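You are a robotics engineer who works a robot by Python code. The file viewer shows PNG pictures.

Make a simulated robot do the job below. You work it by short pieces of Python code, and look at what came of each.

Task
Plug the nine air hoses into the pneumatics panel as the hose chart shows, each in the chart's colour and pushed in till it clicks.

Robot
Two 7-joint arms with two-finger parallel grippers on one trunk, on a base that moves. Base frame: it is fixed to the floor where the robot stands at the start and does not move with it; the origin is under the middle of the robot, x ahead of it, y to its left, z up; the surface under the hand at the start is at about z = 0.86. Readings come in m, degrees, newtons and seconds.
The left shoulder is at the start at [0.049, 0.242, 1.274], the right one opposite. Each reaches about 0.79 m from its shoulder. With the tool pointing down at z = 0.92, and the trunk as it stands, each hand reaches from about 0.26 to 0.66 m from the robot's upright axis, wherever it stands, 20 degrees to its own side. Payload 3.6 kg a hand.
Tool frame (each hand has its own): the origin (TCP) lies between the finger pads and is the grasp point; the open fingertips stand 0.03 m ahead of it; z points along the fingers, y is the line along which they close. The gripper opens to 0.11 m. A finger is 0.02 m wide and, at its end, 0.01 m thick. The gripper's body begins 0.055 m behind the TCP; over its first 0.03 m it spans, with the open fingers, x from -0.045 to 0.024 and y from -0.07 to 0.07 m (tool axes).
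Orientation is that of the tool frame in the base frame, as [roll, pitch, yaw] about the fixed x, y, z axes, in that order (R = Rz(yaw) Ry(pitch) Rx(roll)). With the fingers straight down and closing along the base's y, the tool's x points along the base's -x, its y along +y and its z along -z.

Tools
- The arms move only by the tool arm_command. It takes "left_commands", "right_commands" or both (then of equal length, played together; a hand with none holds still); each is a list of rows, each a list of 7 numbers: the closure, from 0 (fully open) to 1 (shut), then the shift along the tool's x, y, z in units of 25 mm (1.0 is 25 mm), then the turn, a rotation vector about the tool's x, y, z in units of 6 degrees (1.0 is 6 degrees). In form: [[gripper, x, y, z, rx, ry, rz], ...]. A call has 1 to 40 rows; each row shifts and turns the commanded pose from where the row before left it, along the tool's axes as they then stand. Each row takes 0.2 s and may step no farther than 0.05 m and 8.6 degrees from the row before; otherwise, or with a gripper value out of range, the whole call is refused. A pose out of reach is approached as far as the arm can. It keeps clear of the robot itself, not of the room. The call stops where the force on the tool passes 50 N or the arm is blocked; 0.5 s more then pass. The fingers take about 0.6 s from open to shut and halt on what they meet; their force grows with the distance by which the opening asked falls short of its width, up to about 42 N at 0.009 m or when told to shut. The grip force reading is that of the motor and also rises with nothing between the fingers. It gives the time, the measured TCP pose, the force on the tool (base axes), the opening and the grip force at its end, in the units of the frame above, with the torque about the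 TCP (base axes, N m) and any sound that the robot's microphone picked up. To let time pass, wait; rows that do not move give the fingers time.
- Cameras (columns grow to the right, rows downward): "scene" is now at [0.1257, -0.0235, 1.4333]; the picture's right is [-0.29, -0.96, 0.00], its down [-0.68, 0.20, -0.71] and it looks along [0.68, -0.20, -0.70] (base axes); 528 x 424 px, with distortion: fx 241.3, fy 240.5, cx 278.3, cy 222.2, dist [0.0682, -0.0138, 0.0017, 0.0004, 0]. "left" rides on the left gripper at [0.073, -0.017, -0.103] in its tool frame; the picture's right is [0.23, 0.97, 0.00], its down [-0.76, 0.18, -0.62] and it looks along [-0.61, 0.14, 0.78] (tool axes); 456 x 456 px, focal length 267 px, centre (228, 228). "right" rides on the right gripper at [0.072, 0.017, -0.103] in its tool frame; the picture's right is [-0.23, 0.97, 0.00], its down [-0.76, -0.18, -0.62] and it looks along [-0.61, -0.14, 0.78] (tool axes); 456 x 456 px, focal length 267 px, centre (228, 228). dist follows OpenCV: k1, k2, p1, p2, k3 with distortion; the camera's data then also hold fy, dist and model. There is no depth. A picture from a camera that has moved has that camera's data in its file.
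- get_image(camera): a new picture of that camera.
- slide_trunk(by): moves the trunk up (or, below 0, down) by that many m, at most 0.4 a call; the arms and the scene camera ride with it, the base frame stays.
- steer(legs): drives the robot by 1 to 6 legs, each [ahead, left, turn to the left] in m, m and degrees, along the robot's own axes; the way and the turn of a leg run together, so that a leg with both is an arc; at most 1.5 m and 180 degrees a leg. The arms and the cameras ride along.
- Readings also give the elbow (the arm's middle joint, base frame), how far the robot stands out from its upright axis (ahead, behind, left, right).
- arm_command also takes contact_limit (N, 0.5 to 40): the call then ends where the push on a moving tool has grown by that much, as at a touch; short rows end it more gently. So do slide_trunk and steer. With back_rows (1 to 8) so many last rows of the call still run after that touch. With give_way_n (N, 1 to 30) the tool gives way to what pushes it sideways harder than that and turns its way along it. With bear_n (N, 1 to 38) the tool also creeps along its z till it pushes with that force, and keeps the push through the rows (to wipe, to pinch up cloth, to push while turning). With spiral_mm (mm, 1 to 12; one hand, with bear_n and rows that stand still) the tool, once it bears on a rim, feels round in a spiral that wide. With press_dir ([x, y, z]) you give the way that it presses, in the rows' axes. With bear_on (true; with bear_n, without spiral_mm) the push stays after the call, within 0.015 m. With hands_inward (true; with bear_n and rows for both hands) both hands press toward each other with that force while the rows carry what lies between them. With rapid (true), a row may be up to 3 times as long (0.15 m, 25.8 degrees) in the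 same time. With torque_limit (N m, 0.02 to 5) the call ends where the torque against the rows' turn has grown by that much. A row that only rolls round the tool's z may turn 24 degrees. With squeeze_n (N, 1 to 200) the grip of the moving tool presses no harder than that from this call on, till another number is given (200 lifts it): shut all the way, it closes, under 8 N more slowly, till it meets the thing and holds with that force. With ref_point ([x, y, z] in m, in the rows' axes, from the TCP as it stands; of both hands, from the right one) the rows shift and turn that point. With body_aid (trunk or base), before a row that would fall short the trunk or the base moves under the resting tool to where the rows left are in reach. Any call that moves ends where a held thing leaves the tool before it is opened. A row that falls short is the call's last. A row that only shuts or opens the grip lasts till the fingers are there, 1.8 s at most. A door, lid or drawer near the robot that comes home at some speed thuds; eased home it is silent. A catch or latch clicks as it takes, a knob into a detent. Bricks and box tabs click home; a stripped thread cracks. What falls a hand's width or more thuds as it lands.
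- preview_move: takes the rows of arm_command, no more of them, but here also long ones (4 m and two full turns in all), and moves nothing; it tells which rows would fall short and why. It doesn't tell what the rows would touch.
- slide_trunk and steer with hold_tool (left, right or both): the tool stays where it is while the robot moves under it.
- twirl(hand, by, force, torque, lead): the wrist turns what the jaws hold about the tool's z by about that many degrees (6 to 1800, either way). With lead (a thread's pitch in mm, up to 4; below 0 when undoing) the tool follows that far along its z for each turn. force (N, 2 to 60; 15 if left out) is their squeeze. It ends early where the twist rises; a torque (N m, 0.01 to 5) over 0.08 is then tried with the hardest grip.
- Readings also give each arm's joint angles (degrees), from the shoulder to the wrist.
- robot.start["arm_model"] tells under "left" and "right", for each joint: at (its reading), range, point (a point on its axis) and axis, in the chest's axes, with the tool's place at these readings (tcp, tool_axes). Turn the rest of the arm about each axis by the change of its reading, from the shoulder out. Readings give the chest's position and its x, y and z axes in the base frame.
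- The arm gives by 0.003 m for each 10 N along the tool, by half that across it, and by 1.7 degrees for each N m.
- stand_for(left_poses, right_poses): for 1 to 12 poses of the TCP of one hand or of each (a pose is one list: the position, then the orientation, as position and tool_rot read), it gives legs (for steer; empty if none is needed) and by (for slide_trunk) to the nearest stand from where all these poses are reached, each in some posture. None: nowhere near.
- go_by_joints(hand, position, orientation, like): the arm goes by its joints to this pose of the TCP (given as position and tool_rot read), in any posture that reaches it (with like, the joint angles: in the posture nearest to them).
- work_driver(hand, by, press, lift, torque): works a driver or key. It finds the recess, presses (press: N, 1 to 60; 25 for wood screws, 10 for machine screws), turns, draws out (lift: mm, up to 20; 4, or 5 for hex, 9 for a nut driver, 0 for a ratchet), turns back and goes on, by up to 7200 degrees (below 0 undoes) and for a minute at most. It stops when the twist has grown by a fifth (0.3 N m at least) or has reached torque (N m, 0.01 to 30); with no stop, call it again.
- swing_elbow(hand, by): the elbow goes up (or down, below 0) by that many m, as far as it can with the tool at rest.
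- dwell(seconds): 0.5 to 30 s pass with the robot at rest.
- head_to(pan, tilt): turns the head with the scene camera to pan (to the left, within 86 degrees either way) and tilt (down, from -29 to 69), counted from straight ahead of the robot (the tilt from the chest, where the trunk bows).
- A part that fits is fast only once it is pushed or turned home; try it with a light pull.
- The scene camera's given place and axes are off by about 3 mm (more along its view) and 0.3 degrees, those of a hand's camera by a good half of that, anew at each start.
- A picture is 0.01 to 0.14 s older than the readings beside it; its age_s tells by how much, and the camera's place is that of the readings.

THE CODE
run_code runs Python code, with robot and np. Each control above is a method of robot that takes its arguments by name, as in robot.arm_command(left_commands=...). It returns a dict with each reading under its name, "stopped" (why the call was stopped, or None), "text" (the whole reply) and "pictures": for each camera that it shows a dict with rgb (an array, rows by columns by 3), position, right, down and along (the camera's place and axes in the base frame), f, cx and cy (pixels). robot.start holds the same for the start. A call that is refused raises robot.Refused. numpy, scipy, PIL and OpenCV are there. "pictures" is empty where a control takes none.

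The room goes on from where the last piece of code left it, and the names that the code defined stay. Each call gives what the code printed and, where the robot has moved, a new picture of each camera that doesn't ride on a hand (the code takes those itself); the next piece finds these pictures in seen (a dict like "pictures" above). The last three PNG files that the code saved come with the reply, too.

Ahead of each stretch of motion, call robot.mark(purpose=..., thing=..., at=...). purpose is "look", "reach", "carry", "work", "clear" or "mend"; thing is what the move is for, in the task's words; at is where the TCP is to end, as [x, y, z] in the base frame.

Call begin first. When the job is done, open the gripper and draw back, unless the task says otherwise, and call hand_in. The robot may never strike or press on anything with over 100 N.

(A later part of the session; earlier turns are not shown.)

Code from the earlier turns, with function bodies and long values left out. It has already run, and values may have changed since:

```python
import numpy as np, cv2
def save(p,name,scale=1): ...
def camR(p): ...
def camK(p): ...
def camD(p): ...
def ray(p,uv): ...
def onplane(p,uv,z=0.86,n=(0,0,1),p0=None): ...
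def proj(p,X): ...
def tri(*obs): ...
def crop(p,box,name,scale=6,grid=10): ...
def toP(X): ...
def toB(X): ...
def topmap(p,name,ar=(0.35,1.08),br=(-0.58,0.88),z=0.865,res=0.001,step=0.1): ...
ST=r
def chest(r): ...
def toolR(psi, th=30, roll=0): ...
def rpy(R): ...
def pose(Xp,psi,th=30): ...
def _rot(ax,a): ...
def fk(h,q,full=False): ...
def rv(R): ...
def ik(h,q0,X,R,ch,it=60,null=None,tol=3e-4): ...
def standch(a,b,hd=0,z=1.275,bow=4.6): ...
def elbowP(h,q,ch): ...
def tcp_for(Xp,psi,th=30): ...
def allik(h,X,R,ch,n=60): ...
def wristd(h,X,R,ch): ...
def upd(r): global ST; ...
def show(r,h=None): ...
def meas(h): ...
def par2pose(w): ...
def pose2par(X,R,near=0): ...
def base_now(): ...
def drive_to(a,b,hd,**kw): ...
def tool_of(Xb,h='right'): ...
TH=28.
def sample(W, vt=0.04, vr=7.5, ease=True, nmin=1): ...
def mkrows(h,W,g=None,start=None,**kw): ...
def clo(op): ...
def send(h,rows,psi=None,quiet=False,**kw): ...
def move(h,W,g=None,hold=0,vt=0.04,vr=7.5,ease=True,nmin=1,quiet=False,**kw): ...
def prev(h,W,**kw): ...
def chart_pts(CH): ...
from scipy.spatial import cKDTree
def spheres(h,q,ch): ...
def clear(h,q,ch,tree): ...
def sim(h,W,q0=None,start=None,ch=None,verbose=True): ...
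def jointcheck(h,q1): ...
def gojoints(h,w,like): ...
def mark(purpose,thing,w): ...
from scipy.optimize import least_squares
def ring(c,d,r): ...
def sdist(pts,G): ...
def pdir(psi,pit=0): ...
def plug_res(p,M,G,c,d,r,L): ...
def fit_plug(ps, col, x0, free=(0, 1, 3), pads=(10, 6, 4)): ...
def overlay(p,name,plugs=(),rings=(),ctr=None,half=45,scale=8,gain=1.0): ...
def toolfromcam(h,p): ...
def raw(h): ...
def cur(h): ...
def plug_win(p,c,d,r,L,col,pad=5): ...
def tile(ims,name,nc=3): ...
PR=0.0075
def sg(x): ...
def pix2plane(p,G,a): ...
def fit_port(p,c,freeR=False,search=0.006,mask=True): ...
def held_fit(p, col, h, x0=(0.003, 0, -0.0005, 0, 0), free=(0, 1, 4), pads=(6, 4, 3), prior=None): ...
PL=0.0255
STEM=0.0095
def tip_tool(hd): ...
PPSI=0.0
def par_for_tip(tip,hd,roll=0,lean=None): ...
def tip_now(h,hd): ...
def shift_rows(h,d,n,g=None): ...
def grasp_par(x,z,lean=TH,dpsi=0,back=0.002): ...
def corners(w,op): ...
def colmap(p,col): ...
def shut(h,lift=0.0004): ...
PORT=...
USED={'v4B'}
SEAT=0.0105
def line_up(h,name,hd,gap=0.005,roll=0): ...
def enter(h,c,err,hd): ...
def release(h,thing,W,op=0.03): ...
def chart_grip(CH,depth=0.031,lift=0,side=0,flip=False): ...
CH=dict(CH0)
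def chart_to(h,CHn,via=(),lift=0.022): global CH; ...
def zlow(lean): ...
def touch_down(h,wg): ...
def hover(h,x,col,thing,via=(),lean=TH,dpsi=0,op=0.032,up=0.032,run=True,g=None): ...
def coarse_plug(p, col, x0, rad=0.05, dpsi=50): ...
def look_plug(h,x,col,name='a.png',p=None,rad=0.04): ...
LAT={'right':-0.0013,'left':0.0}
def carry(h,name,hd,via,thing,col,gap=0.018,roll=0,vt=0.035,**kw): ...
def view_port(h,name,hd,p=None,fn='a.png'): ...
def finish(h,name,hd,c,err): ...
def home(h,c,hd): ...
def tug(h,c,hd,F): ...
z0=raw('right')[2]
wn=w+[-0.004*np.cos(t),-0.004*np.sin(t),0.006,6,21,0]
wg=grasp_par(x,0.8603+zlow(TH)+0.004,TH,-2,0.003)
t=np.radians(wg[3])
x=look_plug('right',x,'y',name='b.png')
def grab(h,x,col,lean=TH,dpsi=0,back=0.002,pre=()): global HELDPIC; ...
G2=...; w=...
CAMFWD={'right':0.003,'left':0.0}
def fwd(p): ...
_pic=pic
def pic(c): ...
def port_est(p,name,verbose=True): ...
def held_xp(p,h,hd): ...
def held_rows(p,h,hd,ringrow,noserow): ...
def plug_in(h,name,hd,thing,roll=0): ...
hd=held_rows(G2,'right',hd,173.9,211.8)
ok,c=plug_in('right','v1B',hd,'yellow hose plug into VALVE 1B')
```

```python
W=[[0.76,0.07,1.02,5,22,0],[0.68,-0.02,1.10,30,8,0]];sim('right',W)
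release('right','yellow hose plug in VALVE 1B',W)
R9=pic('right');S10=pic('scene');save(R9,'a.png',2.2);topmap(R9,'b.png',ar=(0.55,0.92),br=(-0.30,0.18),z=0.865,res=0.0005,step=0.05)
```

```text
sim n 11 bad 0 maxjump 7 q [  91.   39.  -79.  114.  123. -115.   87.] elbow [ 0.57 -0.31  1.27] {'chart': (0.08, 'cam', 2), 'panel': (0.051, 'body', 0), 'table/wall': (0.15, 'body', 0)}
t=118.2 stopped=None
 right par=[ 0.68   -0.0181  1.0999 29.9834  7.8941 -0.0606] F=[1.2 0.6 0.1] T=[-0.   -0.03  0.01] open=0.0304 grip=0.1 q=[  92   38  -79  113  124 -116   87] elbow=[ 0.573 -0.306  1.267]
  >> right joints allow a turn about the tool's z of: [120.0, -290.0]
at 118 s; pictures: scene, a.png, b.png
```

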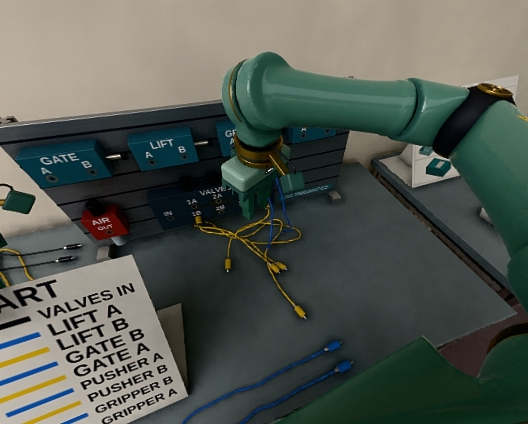

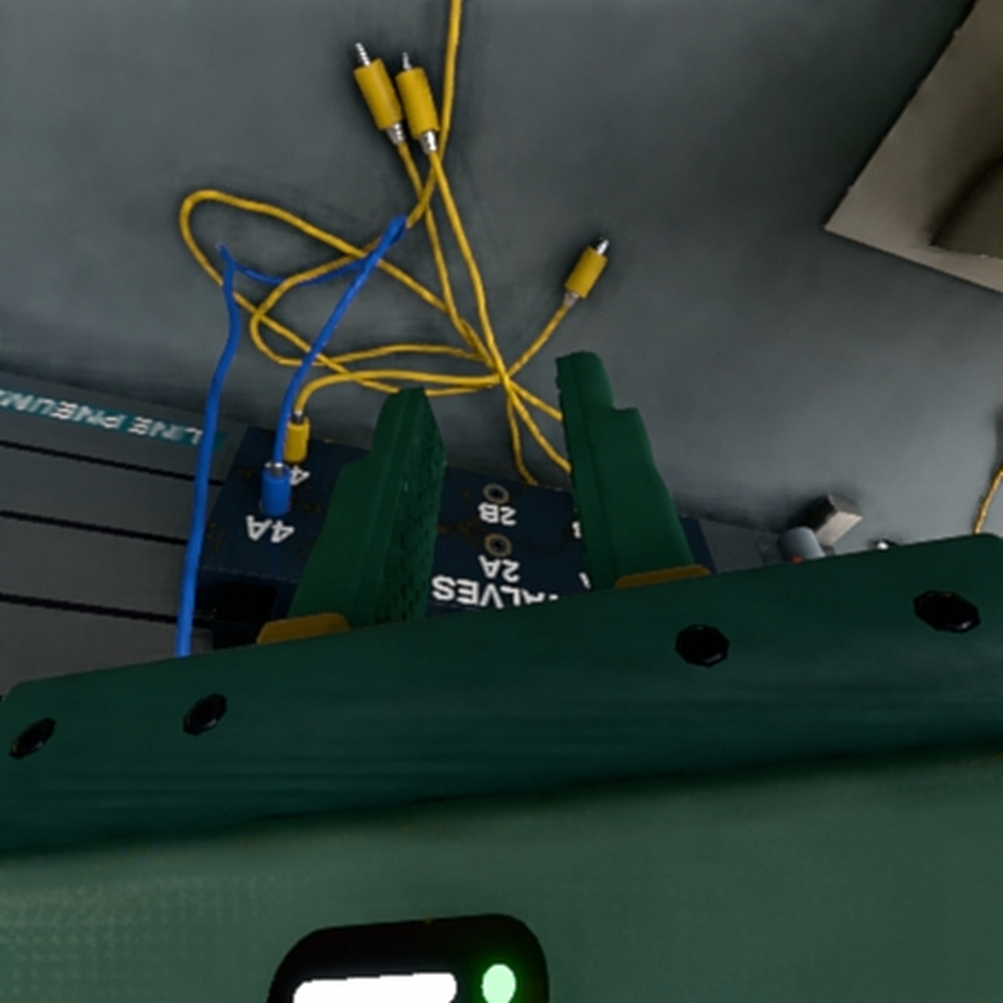

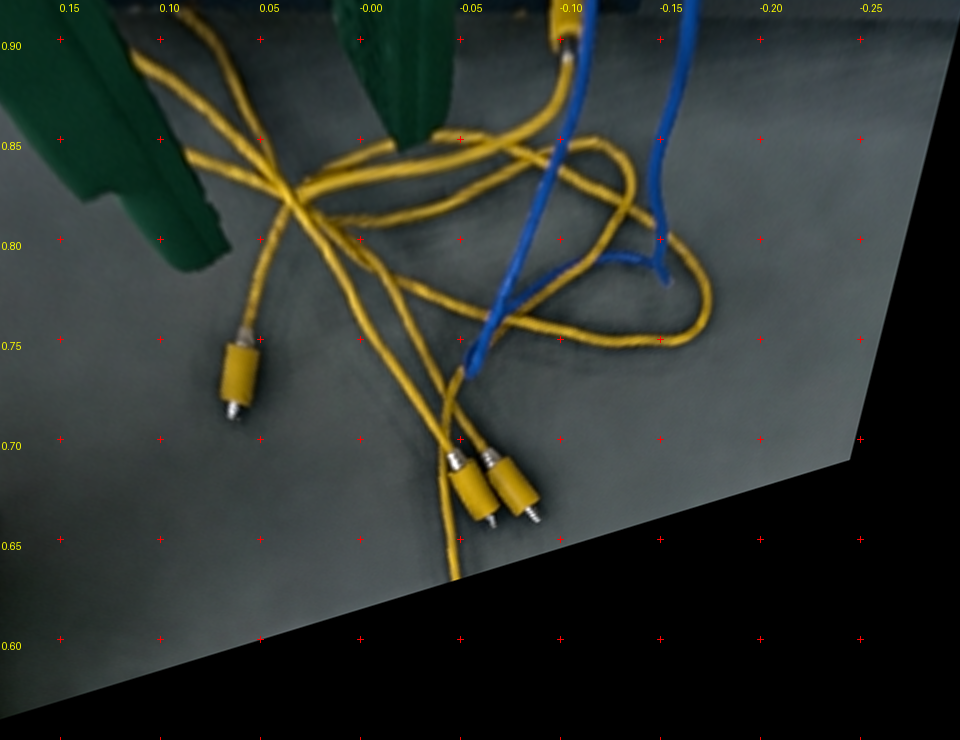

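```python
xb,e1=fit_plug([R9],'y',[0.678,-0.076,0.8675,215],pads=(3,2));xa,e2=fit_plug([R9],'y',[0.675,-0.057,0.8675,207],pads=(3,2));print(xb,e1,xa,e2)
def stem_par(x,z,lean=6):
    t=np.radians(x[3]);d=np.array([np.cos(t),np.sin(t)]);return np.r_[x[:2]+d*(PL/2+0.0118),z,x[3]-180,lean,0]
wg=stem_par(xb,0.8603+zlow(6));W=[wg+[0,0,0.03,0,0,0]];sim('right',W+[wg,[0.55,-0.22,0.87,40,6,0]])
mark('mend','yellow hose plug, to part it from its twin',wg)
move('right',W,g=clo(0.018),quiet=True)
A1=pic('right');xb,e1=fit_plug([A1],'y',xb,pads=(4,2));xa,e2=fit_plug([A1],'y',xa,pads=(4,2));print(xb,e1,xa,e2,A1['par'])
overlay(A1,'a.png',[xb,xa],half=70,scale=6,gain=1.4)
```

```text
[  0.676   -0.0754   0.8675 219.5298   0.       0.0075   0.0255] 0.4643088594719267 [  0.6742  -0.0585   0.8675 213.1902   0.       0.0075   0.0255] 0.5618767825544367
sim n 16 bad 0 maxjump 5 q [ 43.  78. -78. 129.  75. -74.  43.] elbow [ 0.39 -0.45  1.21] {'chart': (0.176, 'body', 0), 'panel': (0.151, 'body', 0), 'table/wall': (0.073, 'body', 9)}
[  0.6801  -0.0743   0.8675 215.7746   0.       0.0075   0.0255] 0.26445453689456416 [  0.7283  -0.04     0.8675 188.6272   0.       0.0075   0.0255] 0.30177206213244484 [ 0.6576 -0.09    0.8948 39.6752  5.9441 -0.0141]
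at 120 s; pictures: scene, a.png
```

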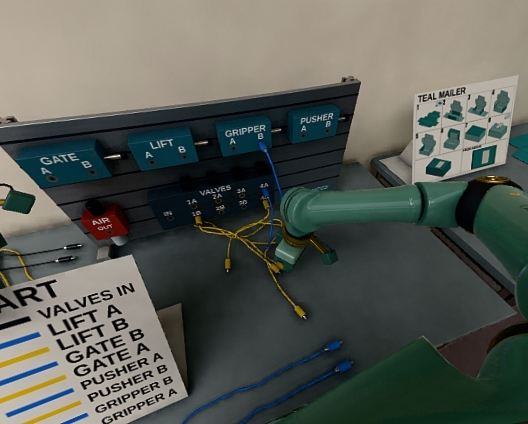

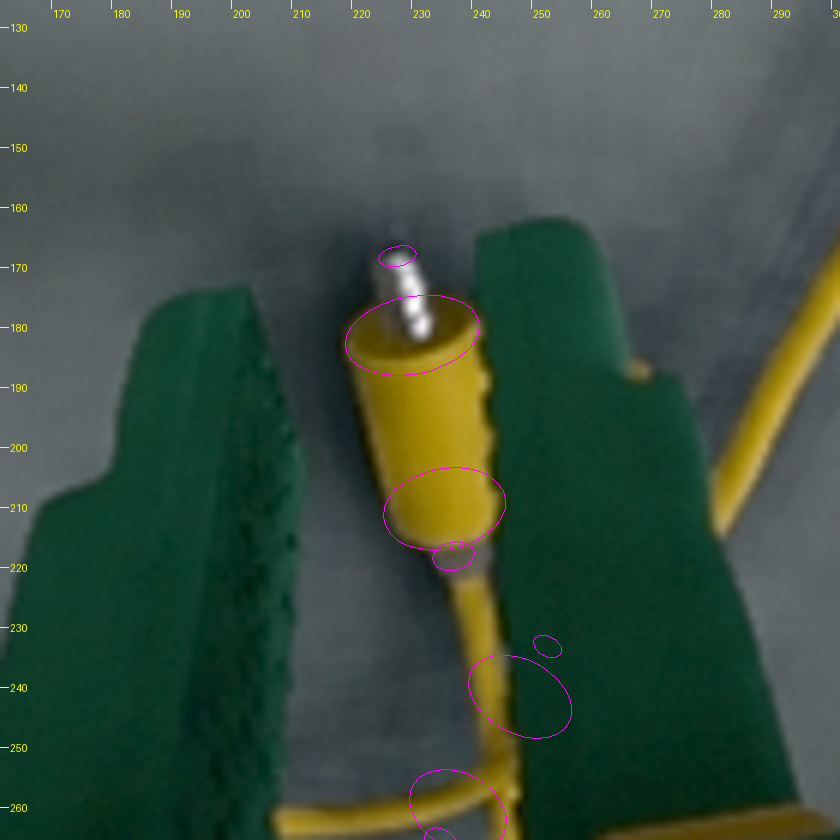

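```python
xb[:2]=(0.6795,-0.0748);xb[3]=217
wg=stem_par(xb,0.8603+zlow(6));t=np.radians(wg[3]);wg[:2]-=LAT['right']*np.array([-np.sin(t),np.cos(t)])
r=move('right',[wg+[0,0,0.016,0,0,0]],g=clo(0.014),vt=0.008,quiet=True)
r=upd(robot.arm_command(right_commands=shift_rows('right',(0,0,-0.0205),6),contact_limit=3));w=raw('right');zt=w[2]-zlow(w[4]);print('table z',zt,r['stopped'] is not None)
A2=pic('right');overlay(A2,'b.png',ctr=(230,210),half=60,scale=5,gain=1.4)
if zt<0.8635:
    shut('right')
    if ST['right_opening']>0.0015:
        w=cur('right');W=[w+[-0.02,-0.018,0.003,0,0,0],[0.56,-0.21,w[2]+0.003,45,6,0]]
        move('right',W,vt=0.022,contact_limit=None) if False else move('right',W,vt=0.022)
S11=pic('scene');topmap(S11,'a.png',ar=(0.48,0.92),br=(-0.36,0.2),z=0.865,res=0.0007,step=0.05)
```

```text
table z 0.8602190963811308 True
opening 0.004 41.8 None
t=126.0 stopped=None
 right par=[ 0.5601 -0.2108  0.8662 44.6295  6.1401  0.1249] F=[ 0.3 -0.1  0.5] T=[-0.03  0.    0.02] open=0.0040 grip=42.1 q=[ 47  76 -80 127  76 -74  39] elbow=[ 0.397 -0.445  1.202]
  >> right joints allow a turn about the tool's z of: [130.0, -210.0]
at 127 s; pictures: scene, b.png, a.png
```

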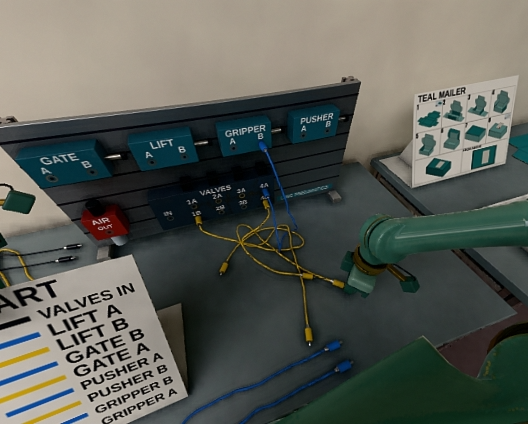

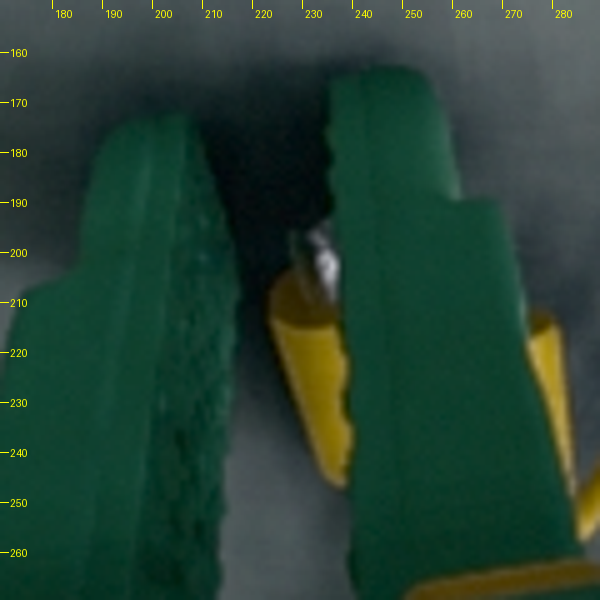

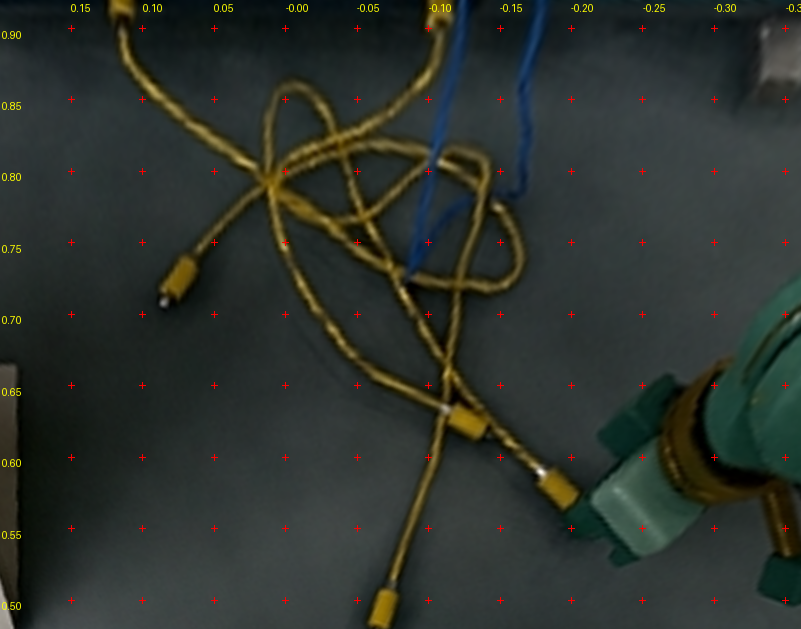

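```python
send('right',shift_rows('right',(0,0,-0.002),1)+[[clo(0.03),0,0,0,0,0,0]],quiet=True)
def scene_plug(x0,col,rad=0.05):
    p=pic('scene');x=coarse_plug(p,col,list(x0[:2])+[0.8675,x0[-1]],rad);x,e_=fit_plug([p],col,x,pads=(4,3));print('scene plug',x[:4],round(e_,2));return x
A3=pic('right');x=look_plug('right',[0.585,-0.185,0.8675,225],'y',p=A3,name='b.png')
w=cur('right');via=[w+[0,0,0.045,15,0,0],[x[0],x[1],0.925,135,14,0]]
hover('right',x,'y','',via=via,run=False);wg=grasp_par(x,0.869);prev('right',via+[wg+[0,0,0.03,0,0,0]],vr=8.3)
```

```text
plug [  0.5815  -0.1933   0.8675 224.1158] fit 0.28 hand [ 0.559 -0.211  0.865 44.998  6.191 -0.068] [ 46.  75. -80. 127.  76. -74.  38.]
sim n 33 bad 0 maxjump 7 q [  58.   48.  -82.  103.  117. -130. -115.] elbow [ 0.5  -0.35  1.14] {'chart': (0.269, 'fore', 31), 'panel': (0.132, 'cam', 25), 'table/wall': (0.065, 'body', 32)}
preview 23 rows: every row is in reach
at 128 s; pictures: scene, b.png
```

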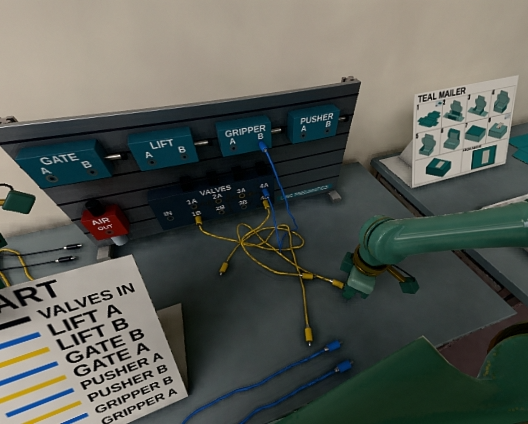

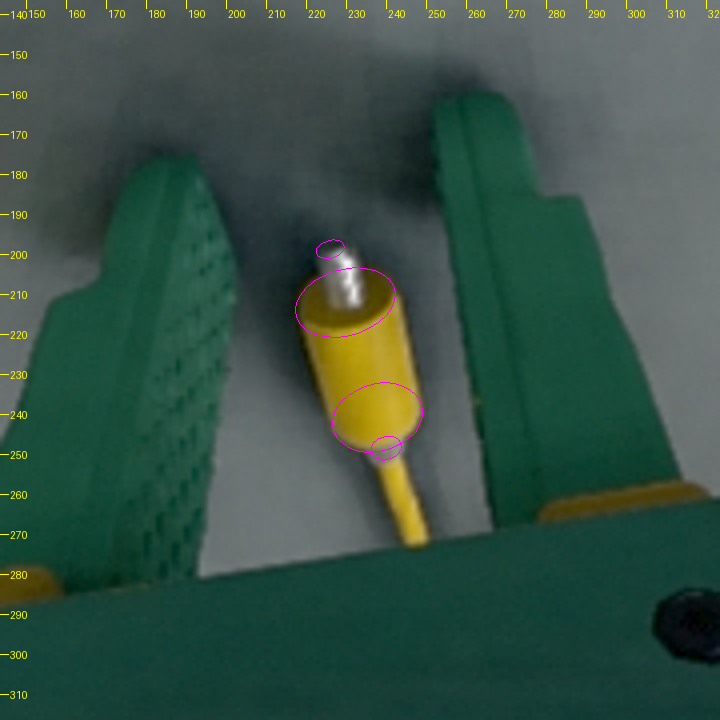

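```python
x=hover('right',x,'y','yellow hose plug',via=via)
hd=None
if abs(x[3]-224)<12 and np.linalg.norm(x[:2]-[0.5815,-0.1933])<0.012: hd=grab('right',x,'y')
if hd is not None:
    w=cur('right');via=[w+[0,0.005,0.05,-12,0,0],[0.59,-0.12,0.97,135,24,0],[0.66,-0.03,1.0,55,24,0],[0.76,-0.02,0.98,8,28,0]]
    G2=carry('right','v3B',hd,via,'yellow hose plug to VALVE 3B','y',vr=8.3)
```

```text
sim n 33 bad 0 maxjump 7 q [  58.   48.  -82.  103.  117. -130. -115.] elbow [ 0.5  -0.35  1.14] {'chart': (0.269, 'fore', 31), 'panel': (0.132, 'cam', 25), 'table/wall': (0.065, 'body', 32)}
plug [  0.5816  -0.1881   0.8675 221.8451] fit 0.14 hand [  0.585  -0.19    0.9   223.738  28.105  -0.09 ] [  63.   49.  -84.  106.  123. -132. -111.]
  touch True table z 0.8593
opening 0.0123 42.0 None
  held [ 0.0042 -0.0012 -0.0005  0.     -5.0091] 0.194
sim n 40 bad 0 maxjump 9 q [ 72.  30. -85.  88.  63. -83.  95.] elbow [ 0.57 -0.27  1.17] {'chart': (0.169, 'body', 34), 'panel': (0.047, 'body', 39), 'table/wall': (0.081, 'body', 0)}
t=142.9 stopped=None
 right par=[ 0.815  -0.0254  0.9478 -0.3705 33.5242  0.194 ] F=[ 0.1  0.  -0.7] T=[ 0.   -0.05  0.04] open=0.0123 grip=41.7 q=[ 70  33 -85  96  62 -88 101] elbow=[ 0.562 -0.28   1.166]
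  >> right joints allow a turn about the tool's z of: [120.0, -290.0]
  rings: v3A [-13.9   7.4] 0.16 11 | v3B [-3.5  2.2] 0.62 190 | v2A [-0.6  0.1] 0.79 384 | v2B [-0.7 -0.1] 0.86 727 -> [ 0.  -0.9  0.1]
  held now (array([ 0.0032, -0.001 , -0.0005,  0.    ,  1.3148]), 0.101)
at 143 s; pictures: scene, a.png
```

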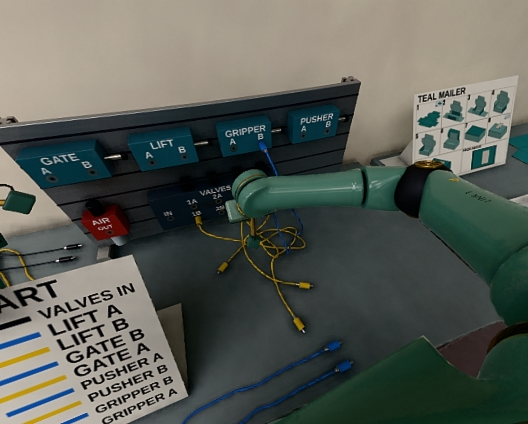

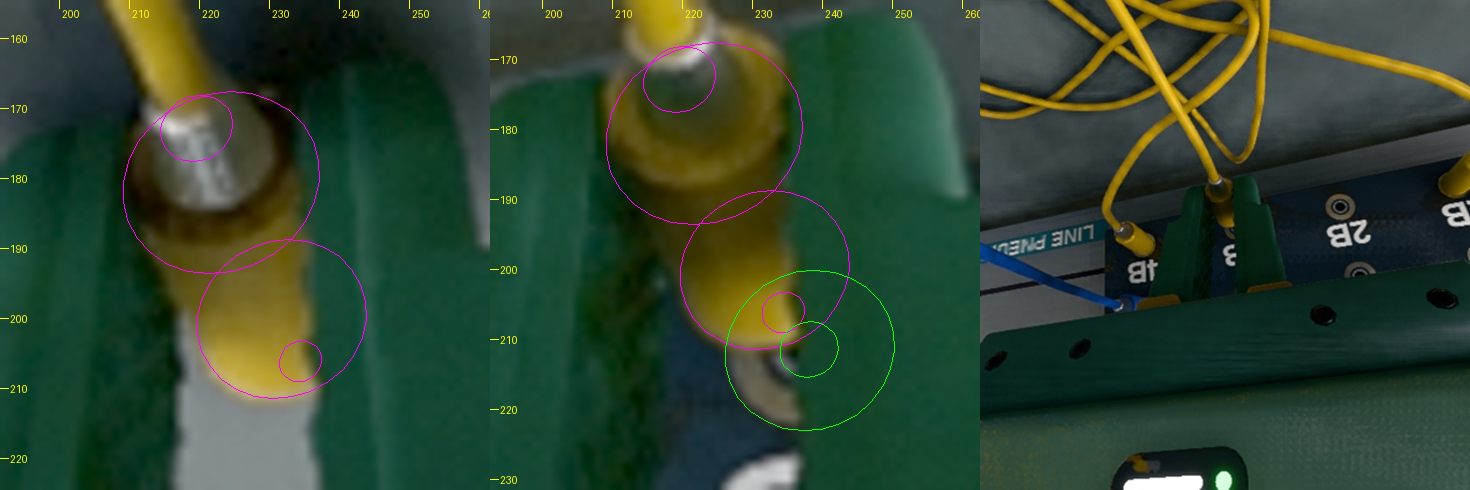

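```python
def port_est(p,name,verbose=True):
    p=fwd(p);rs=[];ws=[];txt=[]
    for k,c in PORT.items():
        if k in USED or np.linalg.norm(np.array(c)-PORT[name])>0.085: continue
        uv=proj(p,toB(c))
        if not(5<uv[0]<452 and 5<uv[1]<270): continue
        o=fit_port(p,c,search=0.004)
        if o is None: continue
        d=o[0]-c;txt.append('%s %s %.2f %d'%(k,(d[1:]*1000).round(1),o[1],o[2]))
        if o[1]>0.6 and o[2]>180 and np.abs(d).max()<0.0055: rs.append(d);ws.append(o[2]*o[1]**2)
    if rs:
        rs=np.array(rs);ws=np.array(ws);k=np.linalg.norm(rs-rs[ws.argmax()],axis=1)<0.0018;d=np.average(rs[k],axis=0,weights=ws[k])
    else: d=np.zeros(3)
    if verbose: print('  rings:',' | '.join(txt),'->',(d*1000).round(1))
    return np.array(PORT[name])+d
def tug(h,c,hd,F):
    back=max(0,-F[0])*0.00048+0.0027;d0=tip_now(h,hd)[0]
    r=send(h,shift_rows(h,(-back,0,0),2)+shift_rows(h,(0,0,0),2),quiet=True);F=toP(r[h+'_contact_force'])
    print('  tug F',F.round(1),'moved mm %.1f'%((tip_now(h,hd)[0]-d0)*1000),'heard',r.get('heard'));return r,F,tip_now(h,hd)[0]-d0
hd=held_rows(G2,'right',hd,171.6,211.3)
ok,c=plug_in('right','v3B',hd,'yellow hose plug into VALVE 3B');print(ok)
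if ok:
    release('right','yellow hose plug in VALVE 3B',[[0.74,-0.015,1.03,10,22,0],[0.63,-0.07,1.08,55,8,0]])
    R9=pic('right');S10=pic('scene');save(R9,'a.png',2);topmap(S10,'b.png',ar=(0.46,0.92),br=(-0.36,0.2),z=0.865,res=0.0007,step=0.05)
```

```text
held [ 0.0021 -0.0012 -0.0005  0.      0.3553]
  rings: v3B [-3.5  2.2] 0.61 190 | v2A [-0.6  0.1] 0.79 384 | v2B [-0.7 -0.1] 0.86 727 -> [ 0.  -0.7 -0.1]
  rings: v3B [-1.4 -0.6] 0.49 107 | v2A [-1.8 -0.6] 0.88 235 | v2B [-1.9 -0.8] 0.89 797 -> [ 0.  -1.8 -0.7]
  offset mm [6.4 1.7 0.6]
t=145.7 stopped=stopped in row 5 (right hand): the force on the tool changed by as much as was asked; the commanded pose now lies on the row's line, as far along as the tool got
 right par=[ 0.8343 -0.025   0.9436  0.0031 27.5958 -0.3012] F=[-2.5 -0.   0.6] T=[ 0.02  0.06 -0.07] open=0.0123 grip=41.6 q=[ 72  29 -83  86  71 -86  92] elbow=[ 0.574 -0.266  1.172]
  >> right joints allow a turn about the tool's z of: [130.0, -270.0]
  >> stopped in row 5 (right hand): the force on the tool changed by as much as was asked; the commanded pose now lies on the row's line, as far along as the tool got
  entered mm 1.6 F [-2.5 -0.   0.6] True None
  ON THE RIM
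False
at 146 s; pictures: scene
```

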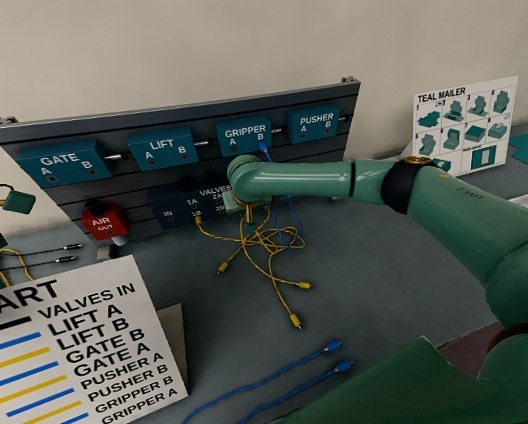

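```python
G4,c,err=view_port('right','v3B',hd)
print(fit_port(fwd(G4),PORT['v2B']),toP(ST['right_torque']))
```

```text
rings: v3B [-0.7 -0.3] 0.45 109 | v2A [-1.8 -0.4] 0.79 425 | v2B [-1.8 -0.6] 0.78 856 -> [ 0.  -1.8 -0.5]
offset mm [-1.2 -0.6  0.4]
(array([0.857 , 0.0382, 0.9437]), 0.78, 856) [ 0.0193  0.055  -0.07  ]
at 146 s; pictures: a.png
```

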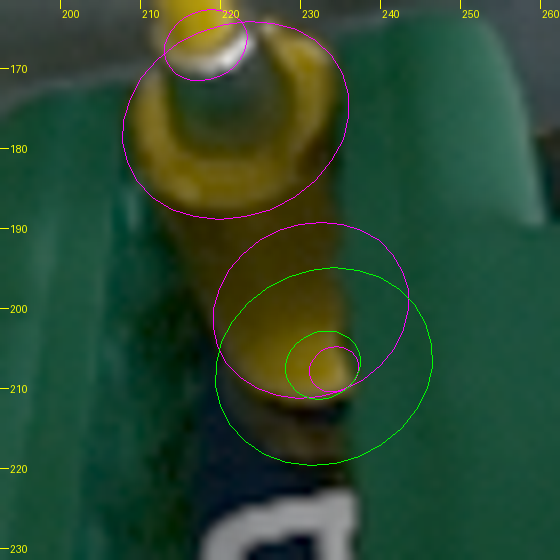

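```python
def spiral(h,c,hd,mm=3,bear=14):
    X,R=par2pose(cur(h));pd=R.T@pdir(PPSI);t0=tip_now(h,hd)
    r=send(h,[[1,0,0,0,0,0,0]]*2,bear_n=bear,spiral_mm=mm,press_dir=list(map(float,pd)));print('  tip moved mm',((tip_now(h,hd)-t0)*1000).round(1),'depth %.1f'%((tip_now(h,hd)[0]-c[0])*1000));return r
r=spiral('right',c,hd)
```

```text
t=149.3 stopped=stopped in row 2 (right hand): it sank and bears again, or is held from two sides; the commanded pose is now the measured one
 right par=[ 0.8417 -0.0254  0.9455 -0.1968 24.1848 -0.0376] F=[-4.1  1.2  1.6] T=[-0.01  0.04 -0.03] open=0.0123 grip=41.8 q=[ 73  27 -82  81  76 -87  88] elbow=[ 0.58  -0.251  1.178]
  >> right joints allow a turn about the tool's z of: [90.0, -260.0]
  >> the right tool went since the first touch: [0.0084, -0.0015, 0.0016]
  >> heard: snap
  >> stopped in row 2 (right hand): it sank and bears again, or is held from two sides; the commanded pose is now the measured one
  tip moved mm [ 7.8 -0.2  0.4] depth 9.0
at 149 s; pictures: scene
```

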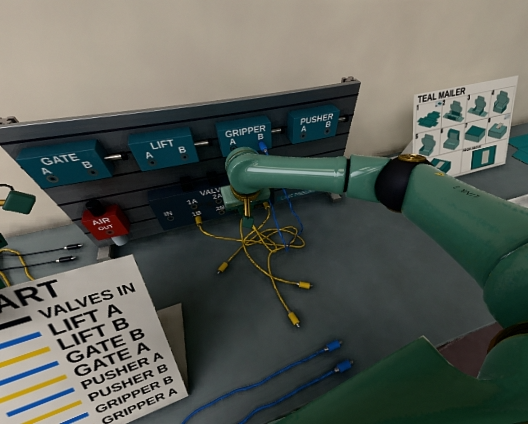

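```python
r,F,mv=tug('right',c,hd,toP(r['right_contact_force']))
G5=pic('right');im=overlay(G5,None,ctr=(228,197),half=35,scale=6,gain=1.6);im.save('c.png')
if F[0]>2 and mv>-0.002:
    USED.add('v3B')
    release('right','yellow hose plug in VALVE 3B',[[0.74,-0.01,1.03,10,22,0],[0.62,-0.05,1.08,70,8,0]])
    R9=pic('right');S10=pic('scene');save(R9,'a.png',2);topmap(S10,'b.png',ar=(0.46,0.92),br=(-0.36,0.2),z=0.865,res=0.0007,step=0.05)
```

```text
tug F [5.5 1.1 1.8] moved mm 0.2 heard None
t=153.9 stopped=None
 right par=[ 0.6225 -0.0533  1.0802 70.164   8.3888  0.1014] F=[-0.1 -0.5  0.5] T=[ 0.01 -0.01  0.01] open=0.0300 grip=0.1 q=[  85   49  -75  126  124 -112   47] elbow=[ 0.538 -0.359  1.249]
  >> right joints allow a turn about the tool's z of: [160.0, -250.0]
at 154 s; pictures: scene, c.png, a.png, b.png
```

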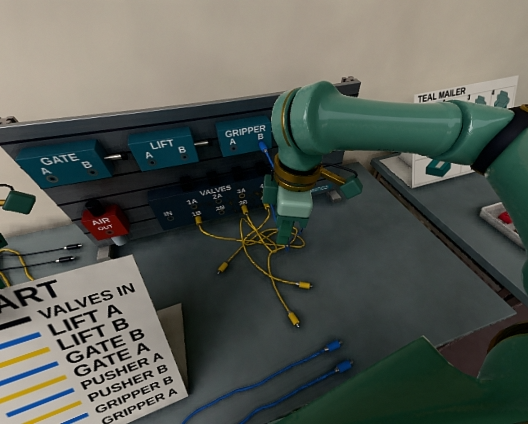

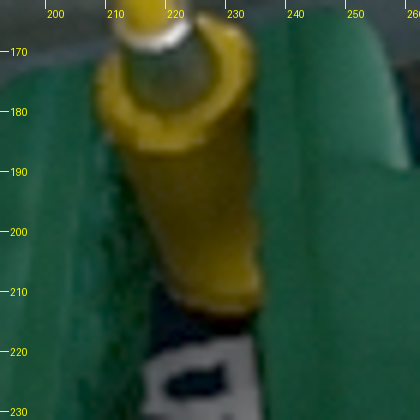

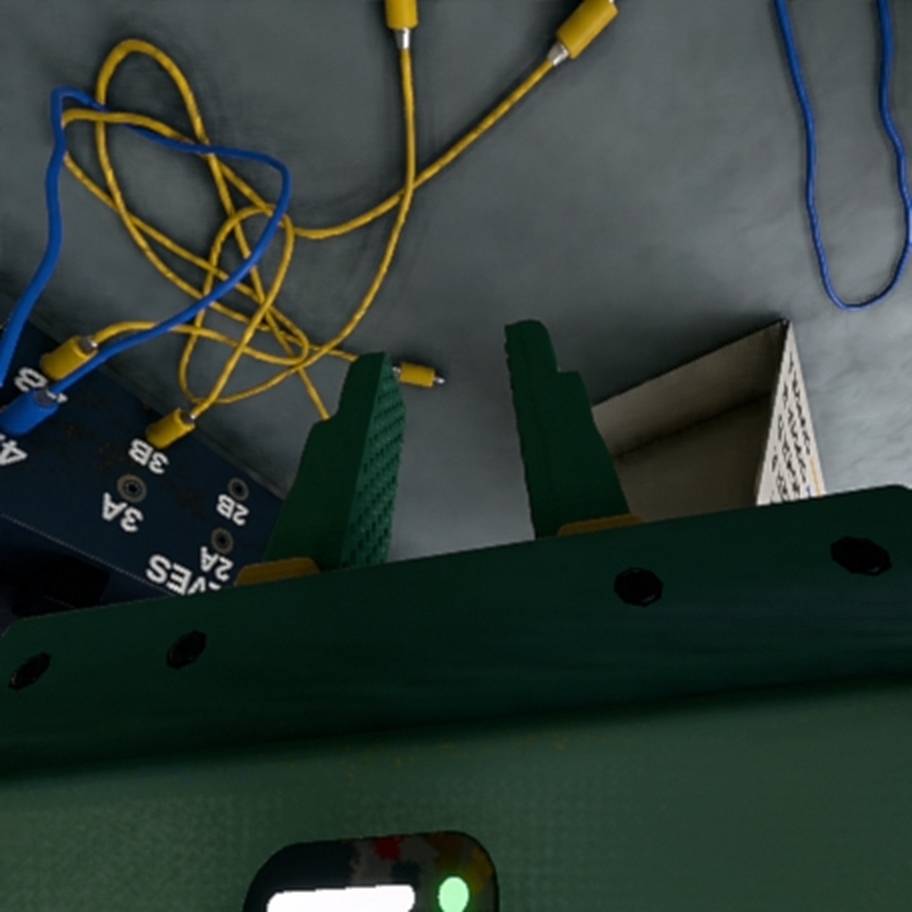

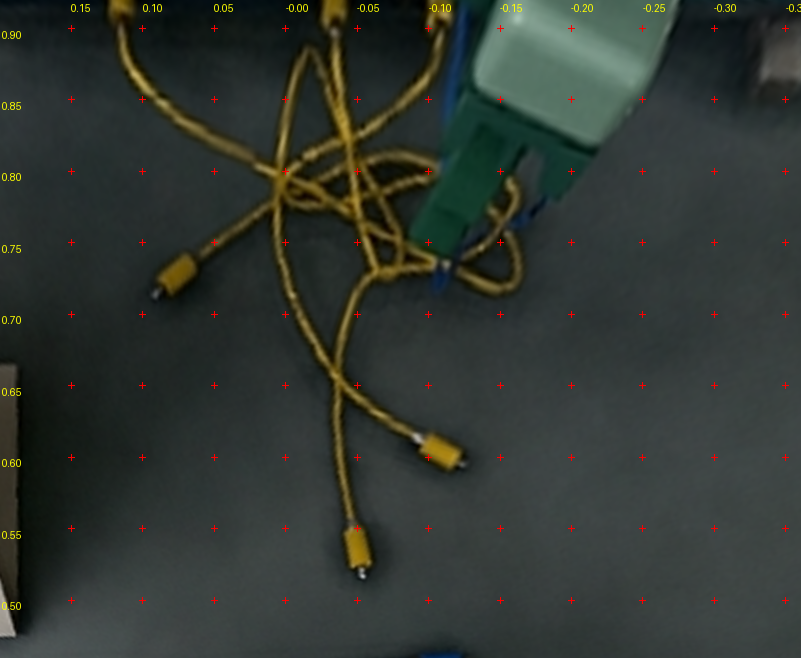

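```python
xf1=scene_plug((0.415,-0.11,270),'b',0.015);xf2=scene_plug((0.457,-0.11,270),'b',0.015)
hd0=np.array([0.003,-0.001,-0.0005,0,-2.])
for st in [None,(0.17,0.08,5),(0.20,0.0,0),(0.17,0.08,5,1.33,3)]:
    ch=chest(ST) if st is None else standch(*st)
    for x in (xf1,xf2):
        wg=grasp_par(x,0.869);print(st,x[:2])
        q0,_=ik('right',ST['right_joint angles'],*par2pose(cur('right')),ch)
        sim('right',[[0.55,-0.1,0.99,170,20,0],wg+[0,0,0.03,0,0,0],wg],q0=q0,ch=ch)
```

```text
scene plug [  0.4153  -0.1103   0.8675 272.3522] 0.22
scene plug [  0.455   -0.1084   0.8675 272.4049] 0.19
None [ 0.4153 -0.1103]
sim n 37 bad 0 maxjump 8 q [  50.   31. -105.  134.  120. -162.  -85.] elbow [ 0.51 -0.28  1.08] {'chart': (0.162, 'cam', 36), 'panel': (0.175, 'cam', 16), 'table/wall': (0.066, 'body', 36)}
None [ 0.455  -0.1084]
sim n 37 bad 0 maxjump 8 q [  50.   33.  -98.  130.  120. -162.  -94.] elbow [ 0.5  -0.29  1.08] {'chart': (0.147, 'cam', 36), 'panel': (0.175, 'cam', 16), 'table/wall': (0.066, 'body', 36)}
(0.17, 0.08, 5) [ 0.4153 -0.1103]
sim n 37 bad 0 maxjump 8 q [  50.   35.  -95.  129.  119. -162.  -98.] elbow [ 0.45 -0.29  1.08] {'chart': (0.162, 'cam', 36), 'panel': (0.175, 'cam', 16), 'table/wall': (0.066, 'body', 36)}
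(0.17, 0.08, 5) [ 0.455  -0.1084]
sim n 37 bad 0 maxjump 8 q [  50.   35.  -89.  123.  119. -162. -107.] elbow [ 0.45 -0.29  1.08] {'chart': (0.147, 'cam', 36), 'panel': (0.175, 'cam', 17), 'table/wall': (0.066, 'body', 36)}
(0.2, 0.0, 0) [ 0.4153 -0.1103]
sim n 37 bad 0 maxjump 7 q [  56.   13. -103.  119.  128. -162.  -88.] elbow [ 0.49 -0.29  1.08] {'chart': (0.162, 'cam', 36), 'panel': (0.175, 'cam', 16), 'table/wall': (0.066, 'body', 36)}
(0.2, 0.0, 0) [ 0.455  -0.1084]
sim n 37 bad 0 maxjump 7 q [  56.   14.  -98.  114.  127. -162.  -97.] elbow [ 0.49 -0.29  1.08] {'chart': (0.147, 'cam', 36), 'panel': (0.175, 'cam', 16), 'table/wall': (0.066, 'body', 36)}
(0.17, 0.08, 5, 1.33, 3) [ 0.4153 -0.1103]
sim n 37 bad 0 maxjump 10 q [  30.   33.  -81.  118.  101. -162. -116.] elbow [ 0.37 -0.29  1.09] {'chart': (0.162, 'cam', 36), 'panel': (0.175, 'cam', 16), 'table/wall': (0.066, 'body', 36)}
(0.17, 0.08, 5, 1.33, 3) [ 0.455  -0.1084]
sim n 37 bad 0 maxjump 11 q [  30.   31.  -74.  113.   99. -161. -125.] elbow [ 0.38 -0.28  1.08] {'chart': (0.147, 'cam', 36), 'panel': (0.175, 'cam', 17), 'table/wall': (0.066, 'body', 36)}
at 154 s; pictures: none, as the robot has not moved
```

```python
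for st in [None,(0.17,0.08,5),(0.2,0.02,5)]:
  ch=chest(ST) if st is None else standch(*st)
  for x in (xf1,xf2):
    wg=grasp_par(x,0.869);wg[3]-=360;wp=wg+[0,0,0.035,0,0,0];print(st,x[:2])
    for s in ([85,12,-134,129,-144,106,2],[70,30,-115,130,-160,125,-15]):
        q,ok=ik('right',s,*par2pose(wp),ch);print(' ',ok,q.round(0),elbowP('right',q,ch).round(2))
        if ok: sim('right',[wg,wg+[0.02,0,0.05,3,0,0],[0.58,-0.08,0.98,-45,TH,0],[0.74,-0.02,1.02,-5,TH,0],[0.84,-0.025,0.988,0,30,0]],q0=q,start=wp,ch=ch)
```

```text
None [ 0.4153 -0.1103]
  True [  86.   15. -133.  140. -146.  109.   10.] [ 0.6  -0.19  1.21]
sim n 22 bad 0 maxjump 8 q [ 111.   20. -135.   90. -123.   52. -105.] elbow [ 0.6  -0.22  1.34] {'chart': (0.144, 'body', 15), 'panel': (0.044, 'body', 21), 'table/wall': (0.075, 'body', 1)}
  True [  74.   23. -122.  140. -162.  129.   -7.] [ 0.58 -0.23  1.16]
sim n 22 bad 0 maxjump 8 q [ 102.   26. -120.   90. -134.   64. -114.] elbow [ 0.6  -0.25  1.3 ] {'chart': (0.144, 'body', 15), 'panel': (0.044, 'body', 21), 'table/wall': (0.075, 'body', 1)}
None [ 0.455  -0.1084]
  True [  90.   18. -132.  135. -142.  106.    2.] [ 0.6  -0.21  1.23]
sim n 22 bad 0 maxjump 8 q [ 111.   20. -135.   90. -123.   52. -105.] elbow [ 0.6  -0.22  1.34] {'chart': (0.144, 'body', 15), 'panel': (0.044, 'body', 21), 'table/wall': (0.075, 'body', 1)}
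  True [  76.   27. -118.  135. -161.  129.  -17.] [ 0.58 -0.25  1.17]
sim n 22 bad 0 maxjump 7 q [  99.   27. -116.   90. -136.   67. -117.] elbow [ 0.6  -0.25  1.29] {'chart': (0.144, 'body', 15), 'panel': (0.044, 'body', 21), 'table/wall': (0.075, 'body', 1)}
(0.17, 0.08, 5) [ 0.4153 -0.1103]
  True [  92.   20. -132.  134. -141.  104.   -1.] [ 0.54 -0.22  1.24]
sim n 22 bad 0 maxjump 9 q [ 105.   17. -130.   72. -113.   51. -123.] elbow [ 0.55 -0.2   1.31] {'chart': (0.144, 'body', 15), 'panel': (0.044, 'body', 21), 'table/wall': (0.075, 'body', 1)}
  True [  78.   29. -117.  134. -160.  128.  -20.] [ 0.52 -0.26  1.18]
sim n 22 bad 0 maxjump 8 q [  95.   23. -110.   72. -130.   65. -131.] elbow [ 0.54 -0.23  1.27] {'chart': (0.144, 'body', 15), 'panel': (0.044, 'body', 21), 'table/wall': (0.075, 'body', 1)}
(0.17, 0.08, 5) [ 0.455  -0.1084]
  True [  95.   22. -131.  128. -137.  102.   -9.] [ 0.54 -0.23  1.26]
sim n 22 bad 0 maxjump 9 q [ 105.   17. -130.   72. -113.   51. -123.] elbow [ 0.55 -0.2   1.31] {'chart': (0.144, 'body', 15), 'panel': (0.044, 'body', 21), 'table/wall': (0.075, 'body', 1)}
  True [  80.   31. -115.  128. -157.  125.  -27.] [ 0.52 -0.27  1.19]
sim n 22 bad 0 maxjump 8 q [  95.   23. -110.   72. -130.   65. -131.] elbow [ 0.54 -0.23  1.27] {'chart': (0.144, 'body', 15), 'panel': (0.044, 'body', 21), 'table/wall': (0.075, 'body', 1)}
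(0.2, 0.02, 5) [ 0.4153 -0.1103]
  True [  87.    8. -125.  129. -138.  110.    3.] [ 0.58 -0.21  1.21]
sim n 22 bad 0 maxjump 8 q [ 104.   12. -126.   75. -120.   58. -115.] elbow [ 0.58 -0.23  1.31] {'chart': (0.144, 'body', 15), 'panel': (0.044, 'body', 21), 'table/wall': (0.075, 'body', 1)}
  True [  74.   16. -114.  129. -158.  133.  -15.] [ 0.56 -0.25  1.15]
sim n 22 bad 0 maxjump 8 q [  95.   17. -109.   75. -135.   71. -124.] elbow [ 0.58 -0.25  1.26] {'chart': (0.144, 'body', 15), 'panel': (0.044, 'body', 21), 'table/wall': (0.075, 'body', 1)}
(0.2, 0.02, 5) [ 0.455  -0.1084]
  True [  90.   11. -125.  125. -135.  107.   -4.] [ 0.58 -0.23  1.23]
sim n 22 bad 0 maxjump 8 q [ 104.   12. -127.   75. -120.   58. -115.] elbow [ 0.58 -0.23  1.31] {'chart': (0.144, 'body', 15), 'panel': (0.044, 'body', 21), 'table/wall': (0.075, 'body', 1)}
  True [  77.   18. -113.  125. -156.  130.  -21.] [ 0.56 -0.26  1.17]
sim n 22 bad 0 maxjump 8 q [  95.   17. -109.   75. -135.   71. -124.] elbow [ 0.58 -0.25  1.26] {'chart': (0.144, 'body', 15), 'panel': (0.044, 'body', 21), 'table/wall': (0.075, 'body', 1)}
at 154 s; pictures: none, as the robot has not moved
```

```python
ch=chest(ST)
for wv,s in [([0.52,-0.12,1.0,-80,20,0],[100,25,-130,130,-135,105,-10]),([0.48,-0.11,0.95,-86,26,0],[92,20,-132,135,-140,105,0]),([0.48,-0.11,0.95,-86,26,0],[98,12,-143,135,-128,92,10]),([0.5,-0.15,1.0,-70,20,0],[105,25,-140,135,-125,90,0])]:
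    q1,ok=ik('right',s,*par2pose(np.array(wv,float)),ch);print(wv,ok,q1.round(0));wo,tp=jointcheck('right',q1)
    print(tp[::4].round(2).tolist())
```

```text
[0.52, -0.12, 1.0, -80, 20, 0] False [ 110.   35. -125.  142. -130.  101.  -21.]
joint path {'chart': (0.123, 'body', np.float64(0.41)), 'panel': (0.154, 'body', np.float64(0.21)), 'table/wall': (0.196, 'body', np.float64(0.93))} tip range [ 0.404 -0.121  0.993] [0.703 0.179 1.221]
[[0.62, -0.05, 1.08], [0.69, 0.02, 1.1], [0.7, 0.1, 1.16], [0.63, 0.17, 1.22], [0.5, 0.17, 1.2], [0.41, 0.11, 1.12], [0.42, 0.0, 1.03], [0.5, -0.1, 0.99]]
[0.48, -0.11, 0.95, -86, 26, 0] True [  99.   23. -128.  140. -136.  105.   -4.]
joint path {'chart': (0.098, 'cam', np.float64(0.55)), 'panel': (0.16, 'body', np.float64(0.17)), 'table/wall': (0.145, 'body', np.float64(0.93))} tip range [ 0.352 -0.112  0.946] [0.69  0.202 1.186]
[[0.62, -0.05, 1.08], [0.68, 0.03, 1.09], [0.68, 0.13, 1.14], [0.59, 0.19, 1.18], [0.46, 0.19, 1.16], [0.36, 0.11, 1.08], [0.37, -0.01, 0.99], [0.45, -0.1, 0.95]]
[0.48, -0.11, 0.95, -86, 26, 0] True [ 108.   16. -136.  140. -127.   89.    5.]
joint path {'chart': (0.093, 'body', np.float64(0.38)), 'panel': (0.164, 'body', np.float64(0.17)), 'table/wall': (0.145, 'body', np.float64(0.93))} tip range [ 0.35  -0.112  0.946] [0.686 0.213 1.171]
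[[0.62, -0.05, 1.08], [0.68, 0.03, 1.09], [0.68, 0.13, 1.13], [0.6, 0.2, 1.17], [0.46, 0.2, 1.15], [0.36, 0.13, 1.07], [0.36, 0.01, 0.99], [0.45, -0.09, 0.95]]
[0.5, -0.15, 1.0, -70, 20, 0] False [ 119.   32. -137.  142. -123.   89.  -27.]
joint path {'chart': (0.115, 'body', np.float64(0.45)), 'panel': (0.156, 'body', np.float64(0.21)), 'table/wall': (0.185, 'body', np.float64(0.93))} tip range [ 0.411 -0.144  0.985] [0.702 0.18  1.196]
[[0.62, -0.05, 1.08], [0.68, 0.02, 1.09], [0.7, 0.1, 1.15], [0.63, 0.16, 1.19], [0.52, 0.18, 1.18], [0.43, 0.11, 1.1], [0.42, -0.0, 1.02], [0.49, -0.12, 0.98]]
at 154 s; pictures: none, as the robot has not moved
```

```python
_sph=spheres
def spheres(h,q,ch):
    C,rad,nm=_sph(h,q,ch);t,Rt=fk(h,q);F=toP(np.array([t+Rt@[0,0,z] for z in (0.0,-0.03)])@ch[1].T+ch[0])
    return np.vstack([C,F]),np.r_[rad,0.028,0.03],nm+['finger']*2
def swing_score(h,q0,q1,ch,tree,other):
    m=1;tp=[];b0=base_now()
    for s in np.linspace(0,1,22):
        q=q0+s*(q1-q0);C,rad,nm=spheres(h,q,ch);k=np.array([n not in('upper',) for n in nm]);C=C[k];rad=rad[k];k2=np.array([n not in('elbow',) for n in np.array(nm)[k]])
        d=min((tree.query(C)[0]-rad).min(),(0.76-C[:,0]-rad).min()+0.03,(C[:,2]-0.86-rad).min(),(np.linalg.norm(C[:,None]-other[0][None],axis=2)-rad[:,None]-other[1][None]).min())
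        L=(toB(C[k2])-ch[0])@ch[1];lo=np.array([-0.12,-0.19,-0.3]);hi=np.array([0.12,0.19,0.3]);d=min(d,(np.linalg.norm(np.maximum(0,np.maximum(lo-L,L-hi)),axis=1)-rad[k2]).min())
        m=min(m,d);tp.append(toP(ch[0]+ch[1]@fk(h,q)[0]))
    tp=np.array(tp);v=tp[-1]-tp[0];s=np.clip((tp-tp[0])@v/(v@v+1e-9),0,1);dev=np.linalg.norm(tp-tp[0]-s[:,None]*v,axis=1).max()
    return m,dev,tp
ch=chest(ST);tree=cKDTree(chart_pts(CH));oth=spheres('left',ST['left_joint angles'],ch)[:2];res=[]
for w0_ in [None,[0.62,-0.15,1.06,30,28,0],[0.64,-0.2,1.05,50,45,0],[0.66,-0.12,1.04,55,50,0],[0.62,-0.28,1.05,20,40,0]]:
    q0=np.array(ST['right_joint angles']) if w0_ is None else sim('right',[np.array(w0_,float)],verbose=False)[0]
    for wv in [[0.55,-0.2,0.98,-50,15,0],[0.58,-0.15,0.98,-30,15,0],[0.55,-0.15,0.97,-70,10,0],[0.6,-0.22,1.0,-10,28,0]]:
        for s in ([100,40,-130,120,-110,70,-40],[90,50,-120,125,-130,85,-50]):
            q1,ok=ik('right',s,*par2pose(np.array(wv,float)),ch)
            if ok and q1[5]>0:
                m,dev,tp=swing_score('right',q0,q1,ch,tree,oth);res.append((round(m,3),round(dev,3),w0_,wv,q0.round(0),q1.round(0)))
for r_ in sorted(res,key=lambda r:-r[0])[:10]: print(r_)
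print([r_[:4] for r_ in res if r_[2] is None])
```

```text
(np.float64(0.06), np.float64(0.234), [0.62, -0.15, 1.06, 30, 28, 0], [0.58, -0.15, 0.98, -30, 15, 0], array([ 70.,  80., -70., 142.,  92., -81.,  61.]), array([ 111.,   54., -131.,  142., -145.,   88.,  -79.]))
(np.float64(0.059), np.float64(0.244), [0.62, -0.15, 1.06, 30, 28, 0], [0.55, -0.15, 0.97, -70, 10, 0], array([ 70.,  80., -70., 142.,  92., -81.,  61.]), array([ 118.,   46., -141.,  140., -130.,   78.,  -35.]))
(np.float64(0.059), np.float64(0.234), [0.62, -0.15, 1.06, 30, 28, 0], [0.55, -0.15, 0.97, -70, 10, 0], array([ 70.,  80., -70., 142.,  92., -81.,  61.]), array([ 103.,   55., -123.,  140., -139.,   95.,  -46.]))
(np.float64(0.058), np.float64(0.244), [0.62, -0.15, 1.06, 30, 28, 0], [0.58, -0.15, 0.98, -30, 15, 0], array([ 70.,  80., -70., 142.,  92., -81.,  61.]), array([ 122.,   46., -145.,  142., -140.,   75.,  -68.]))
(np.float64(0.056), np.float64(0.182), [0.62, -0.28, 1.05, 20, 40, 0], [0.55, -0.15, 0.97, -70, 10, 0], array([ 62., 110., -80., 140.,  69., -37.,  41.]), array([ 118.,   46., -141.,  140., -130.,   78.,  -35.]))
(np.float64(0.055), np.float64(0.18), [0.62, -0.28, 1.05, 20, 40, 0], [0.58, -0.15, 0.98, -30, 15, 0], array([ 62., 110., -80., 140.,  69., -37.,  41.]), array([ 122.,   46., -145.,  142., -140.,   75.,  -68.]))
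(np.float64(0.054), np.float64(0.203), [0.64, -0.2, 1.05, 50, 45, 0], [0.58, -0.15, 0.98, -30, 15, 0], array([ 51.,  99., -67., 132., 104., -32., -12.]), array([ 122.,   46., -145.,  142., -140.,   75.,  -68.]))
(np.float64(0.054), np.float64(0.226), [0.66, -0.12, 1.04, 55, 50, 0], [0.58, -0.15, 0.98, -30, 15, 0], array([ 44.,  84., -58., 131.,  86., -34.,   4.]), array([ 122.,   46., -145.,  142., -140.,   75.,  -68.]))
(np.float64(0.054), np.float64(0.216), [0.66, -0.12, 1.04, 55, 50, 0], [0.58, -0.15, 0.98, -30, 15, 0], array([ 44.,  84., -58., 131.,  86., -34.,   4.]), array([ 111.,   54., -131.,  142., -145.,   88.,  -79.]))
(np.float64(0.054), np.float64(0.171), [0.62, -0.28, 1.05, 20, 40, 0], [0.58, -0.15, 0.98, -30, 15, 0], array([ 62., 110., -80., 140.,  69., -37.,  41.]), array([ 111.,   54., -131.,  142., -145.,   88.,  -79.]))
[(np.float64(0.051), np.float64(0.185), None, [0.58, -0.15, 0.98, -30, 15, 0]), (np.float64(0.048), np.float64(0.185), None, [0.58, -0.15, 0.98, -30, 15, 0]), (np.float64(0.053), np.float64(0.186), None, [0.55, -0.15, 0.97, -70, 10, 0]), (np.float64(0.05), np.float64(0.187), None, [0.55, -0.15, 0.97, -70, 10, 0])]
at 154 s; pictures: none, as the robot has not moved
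```

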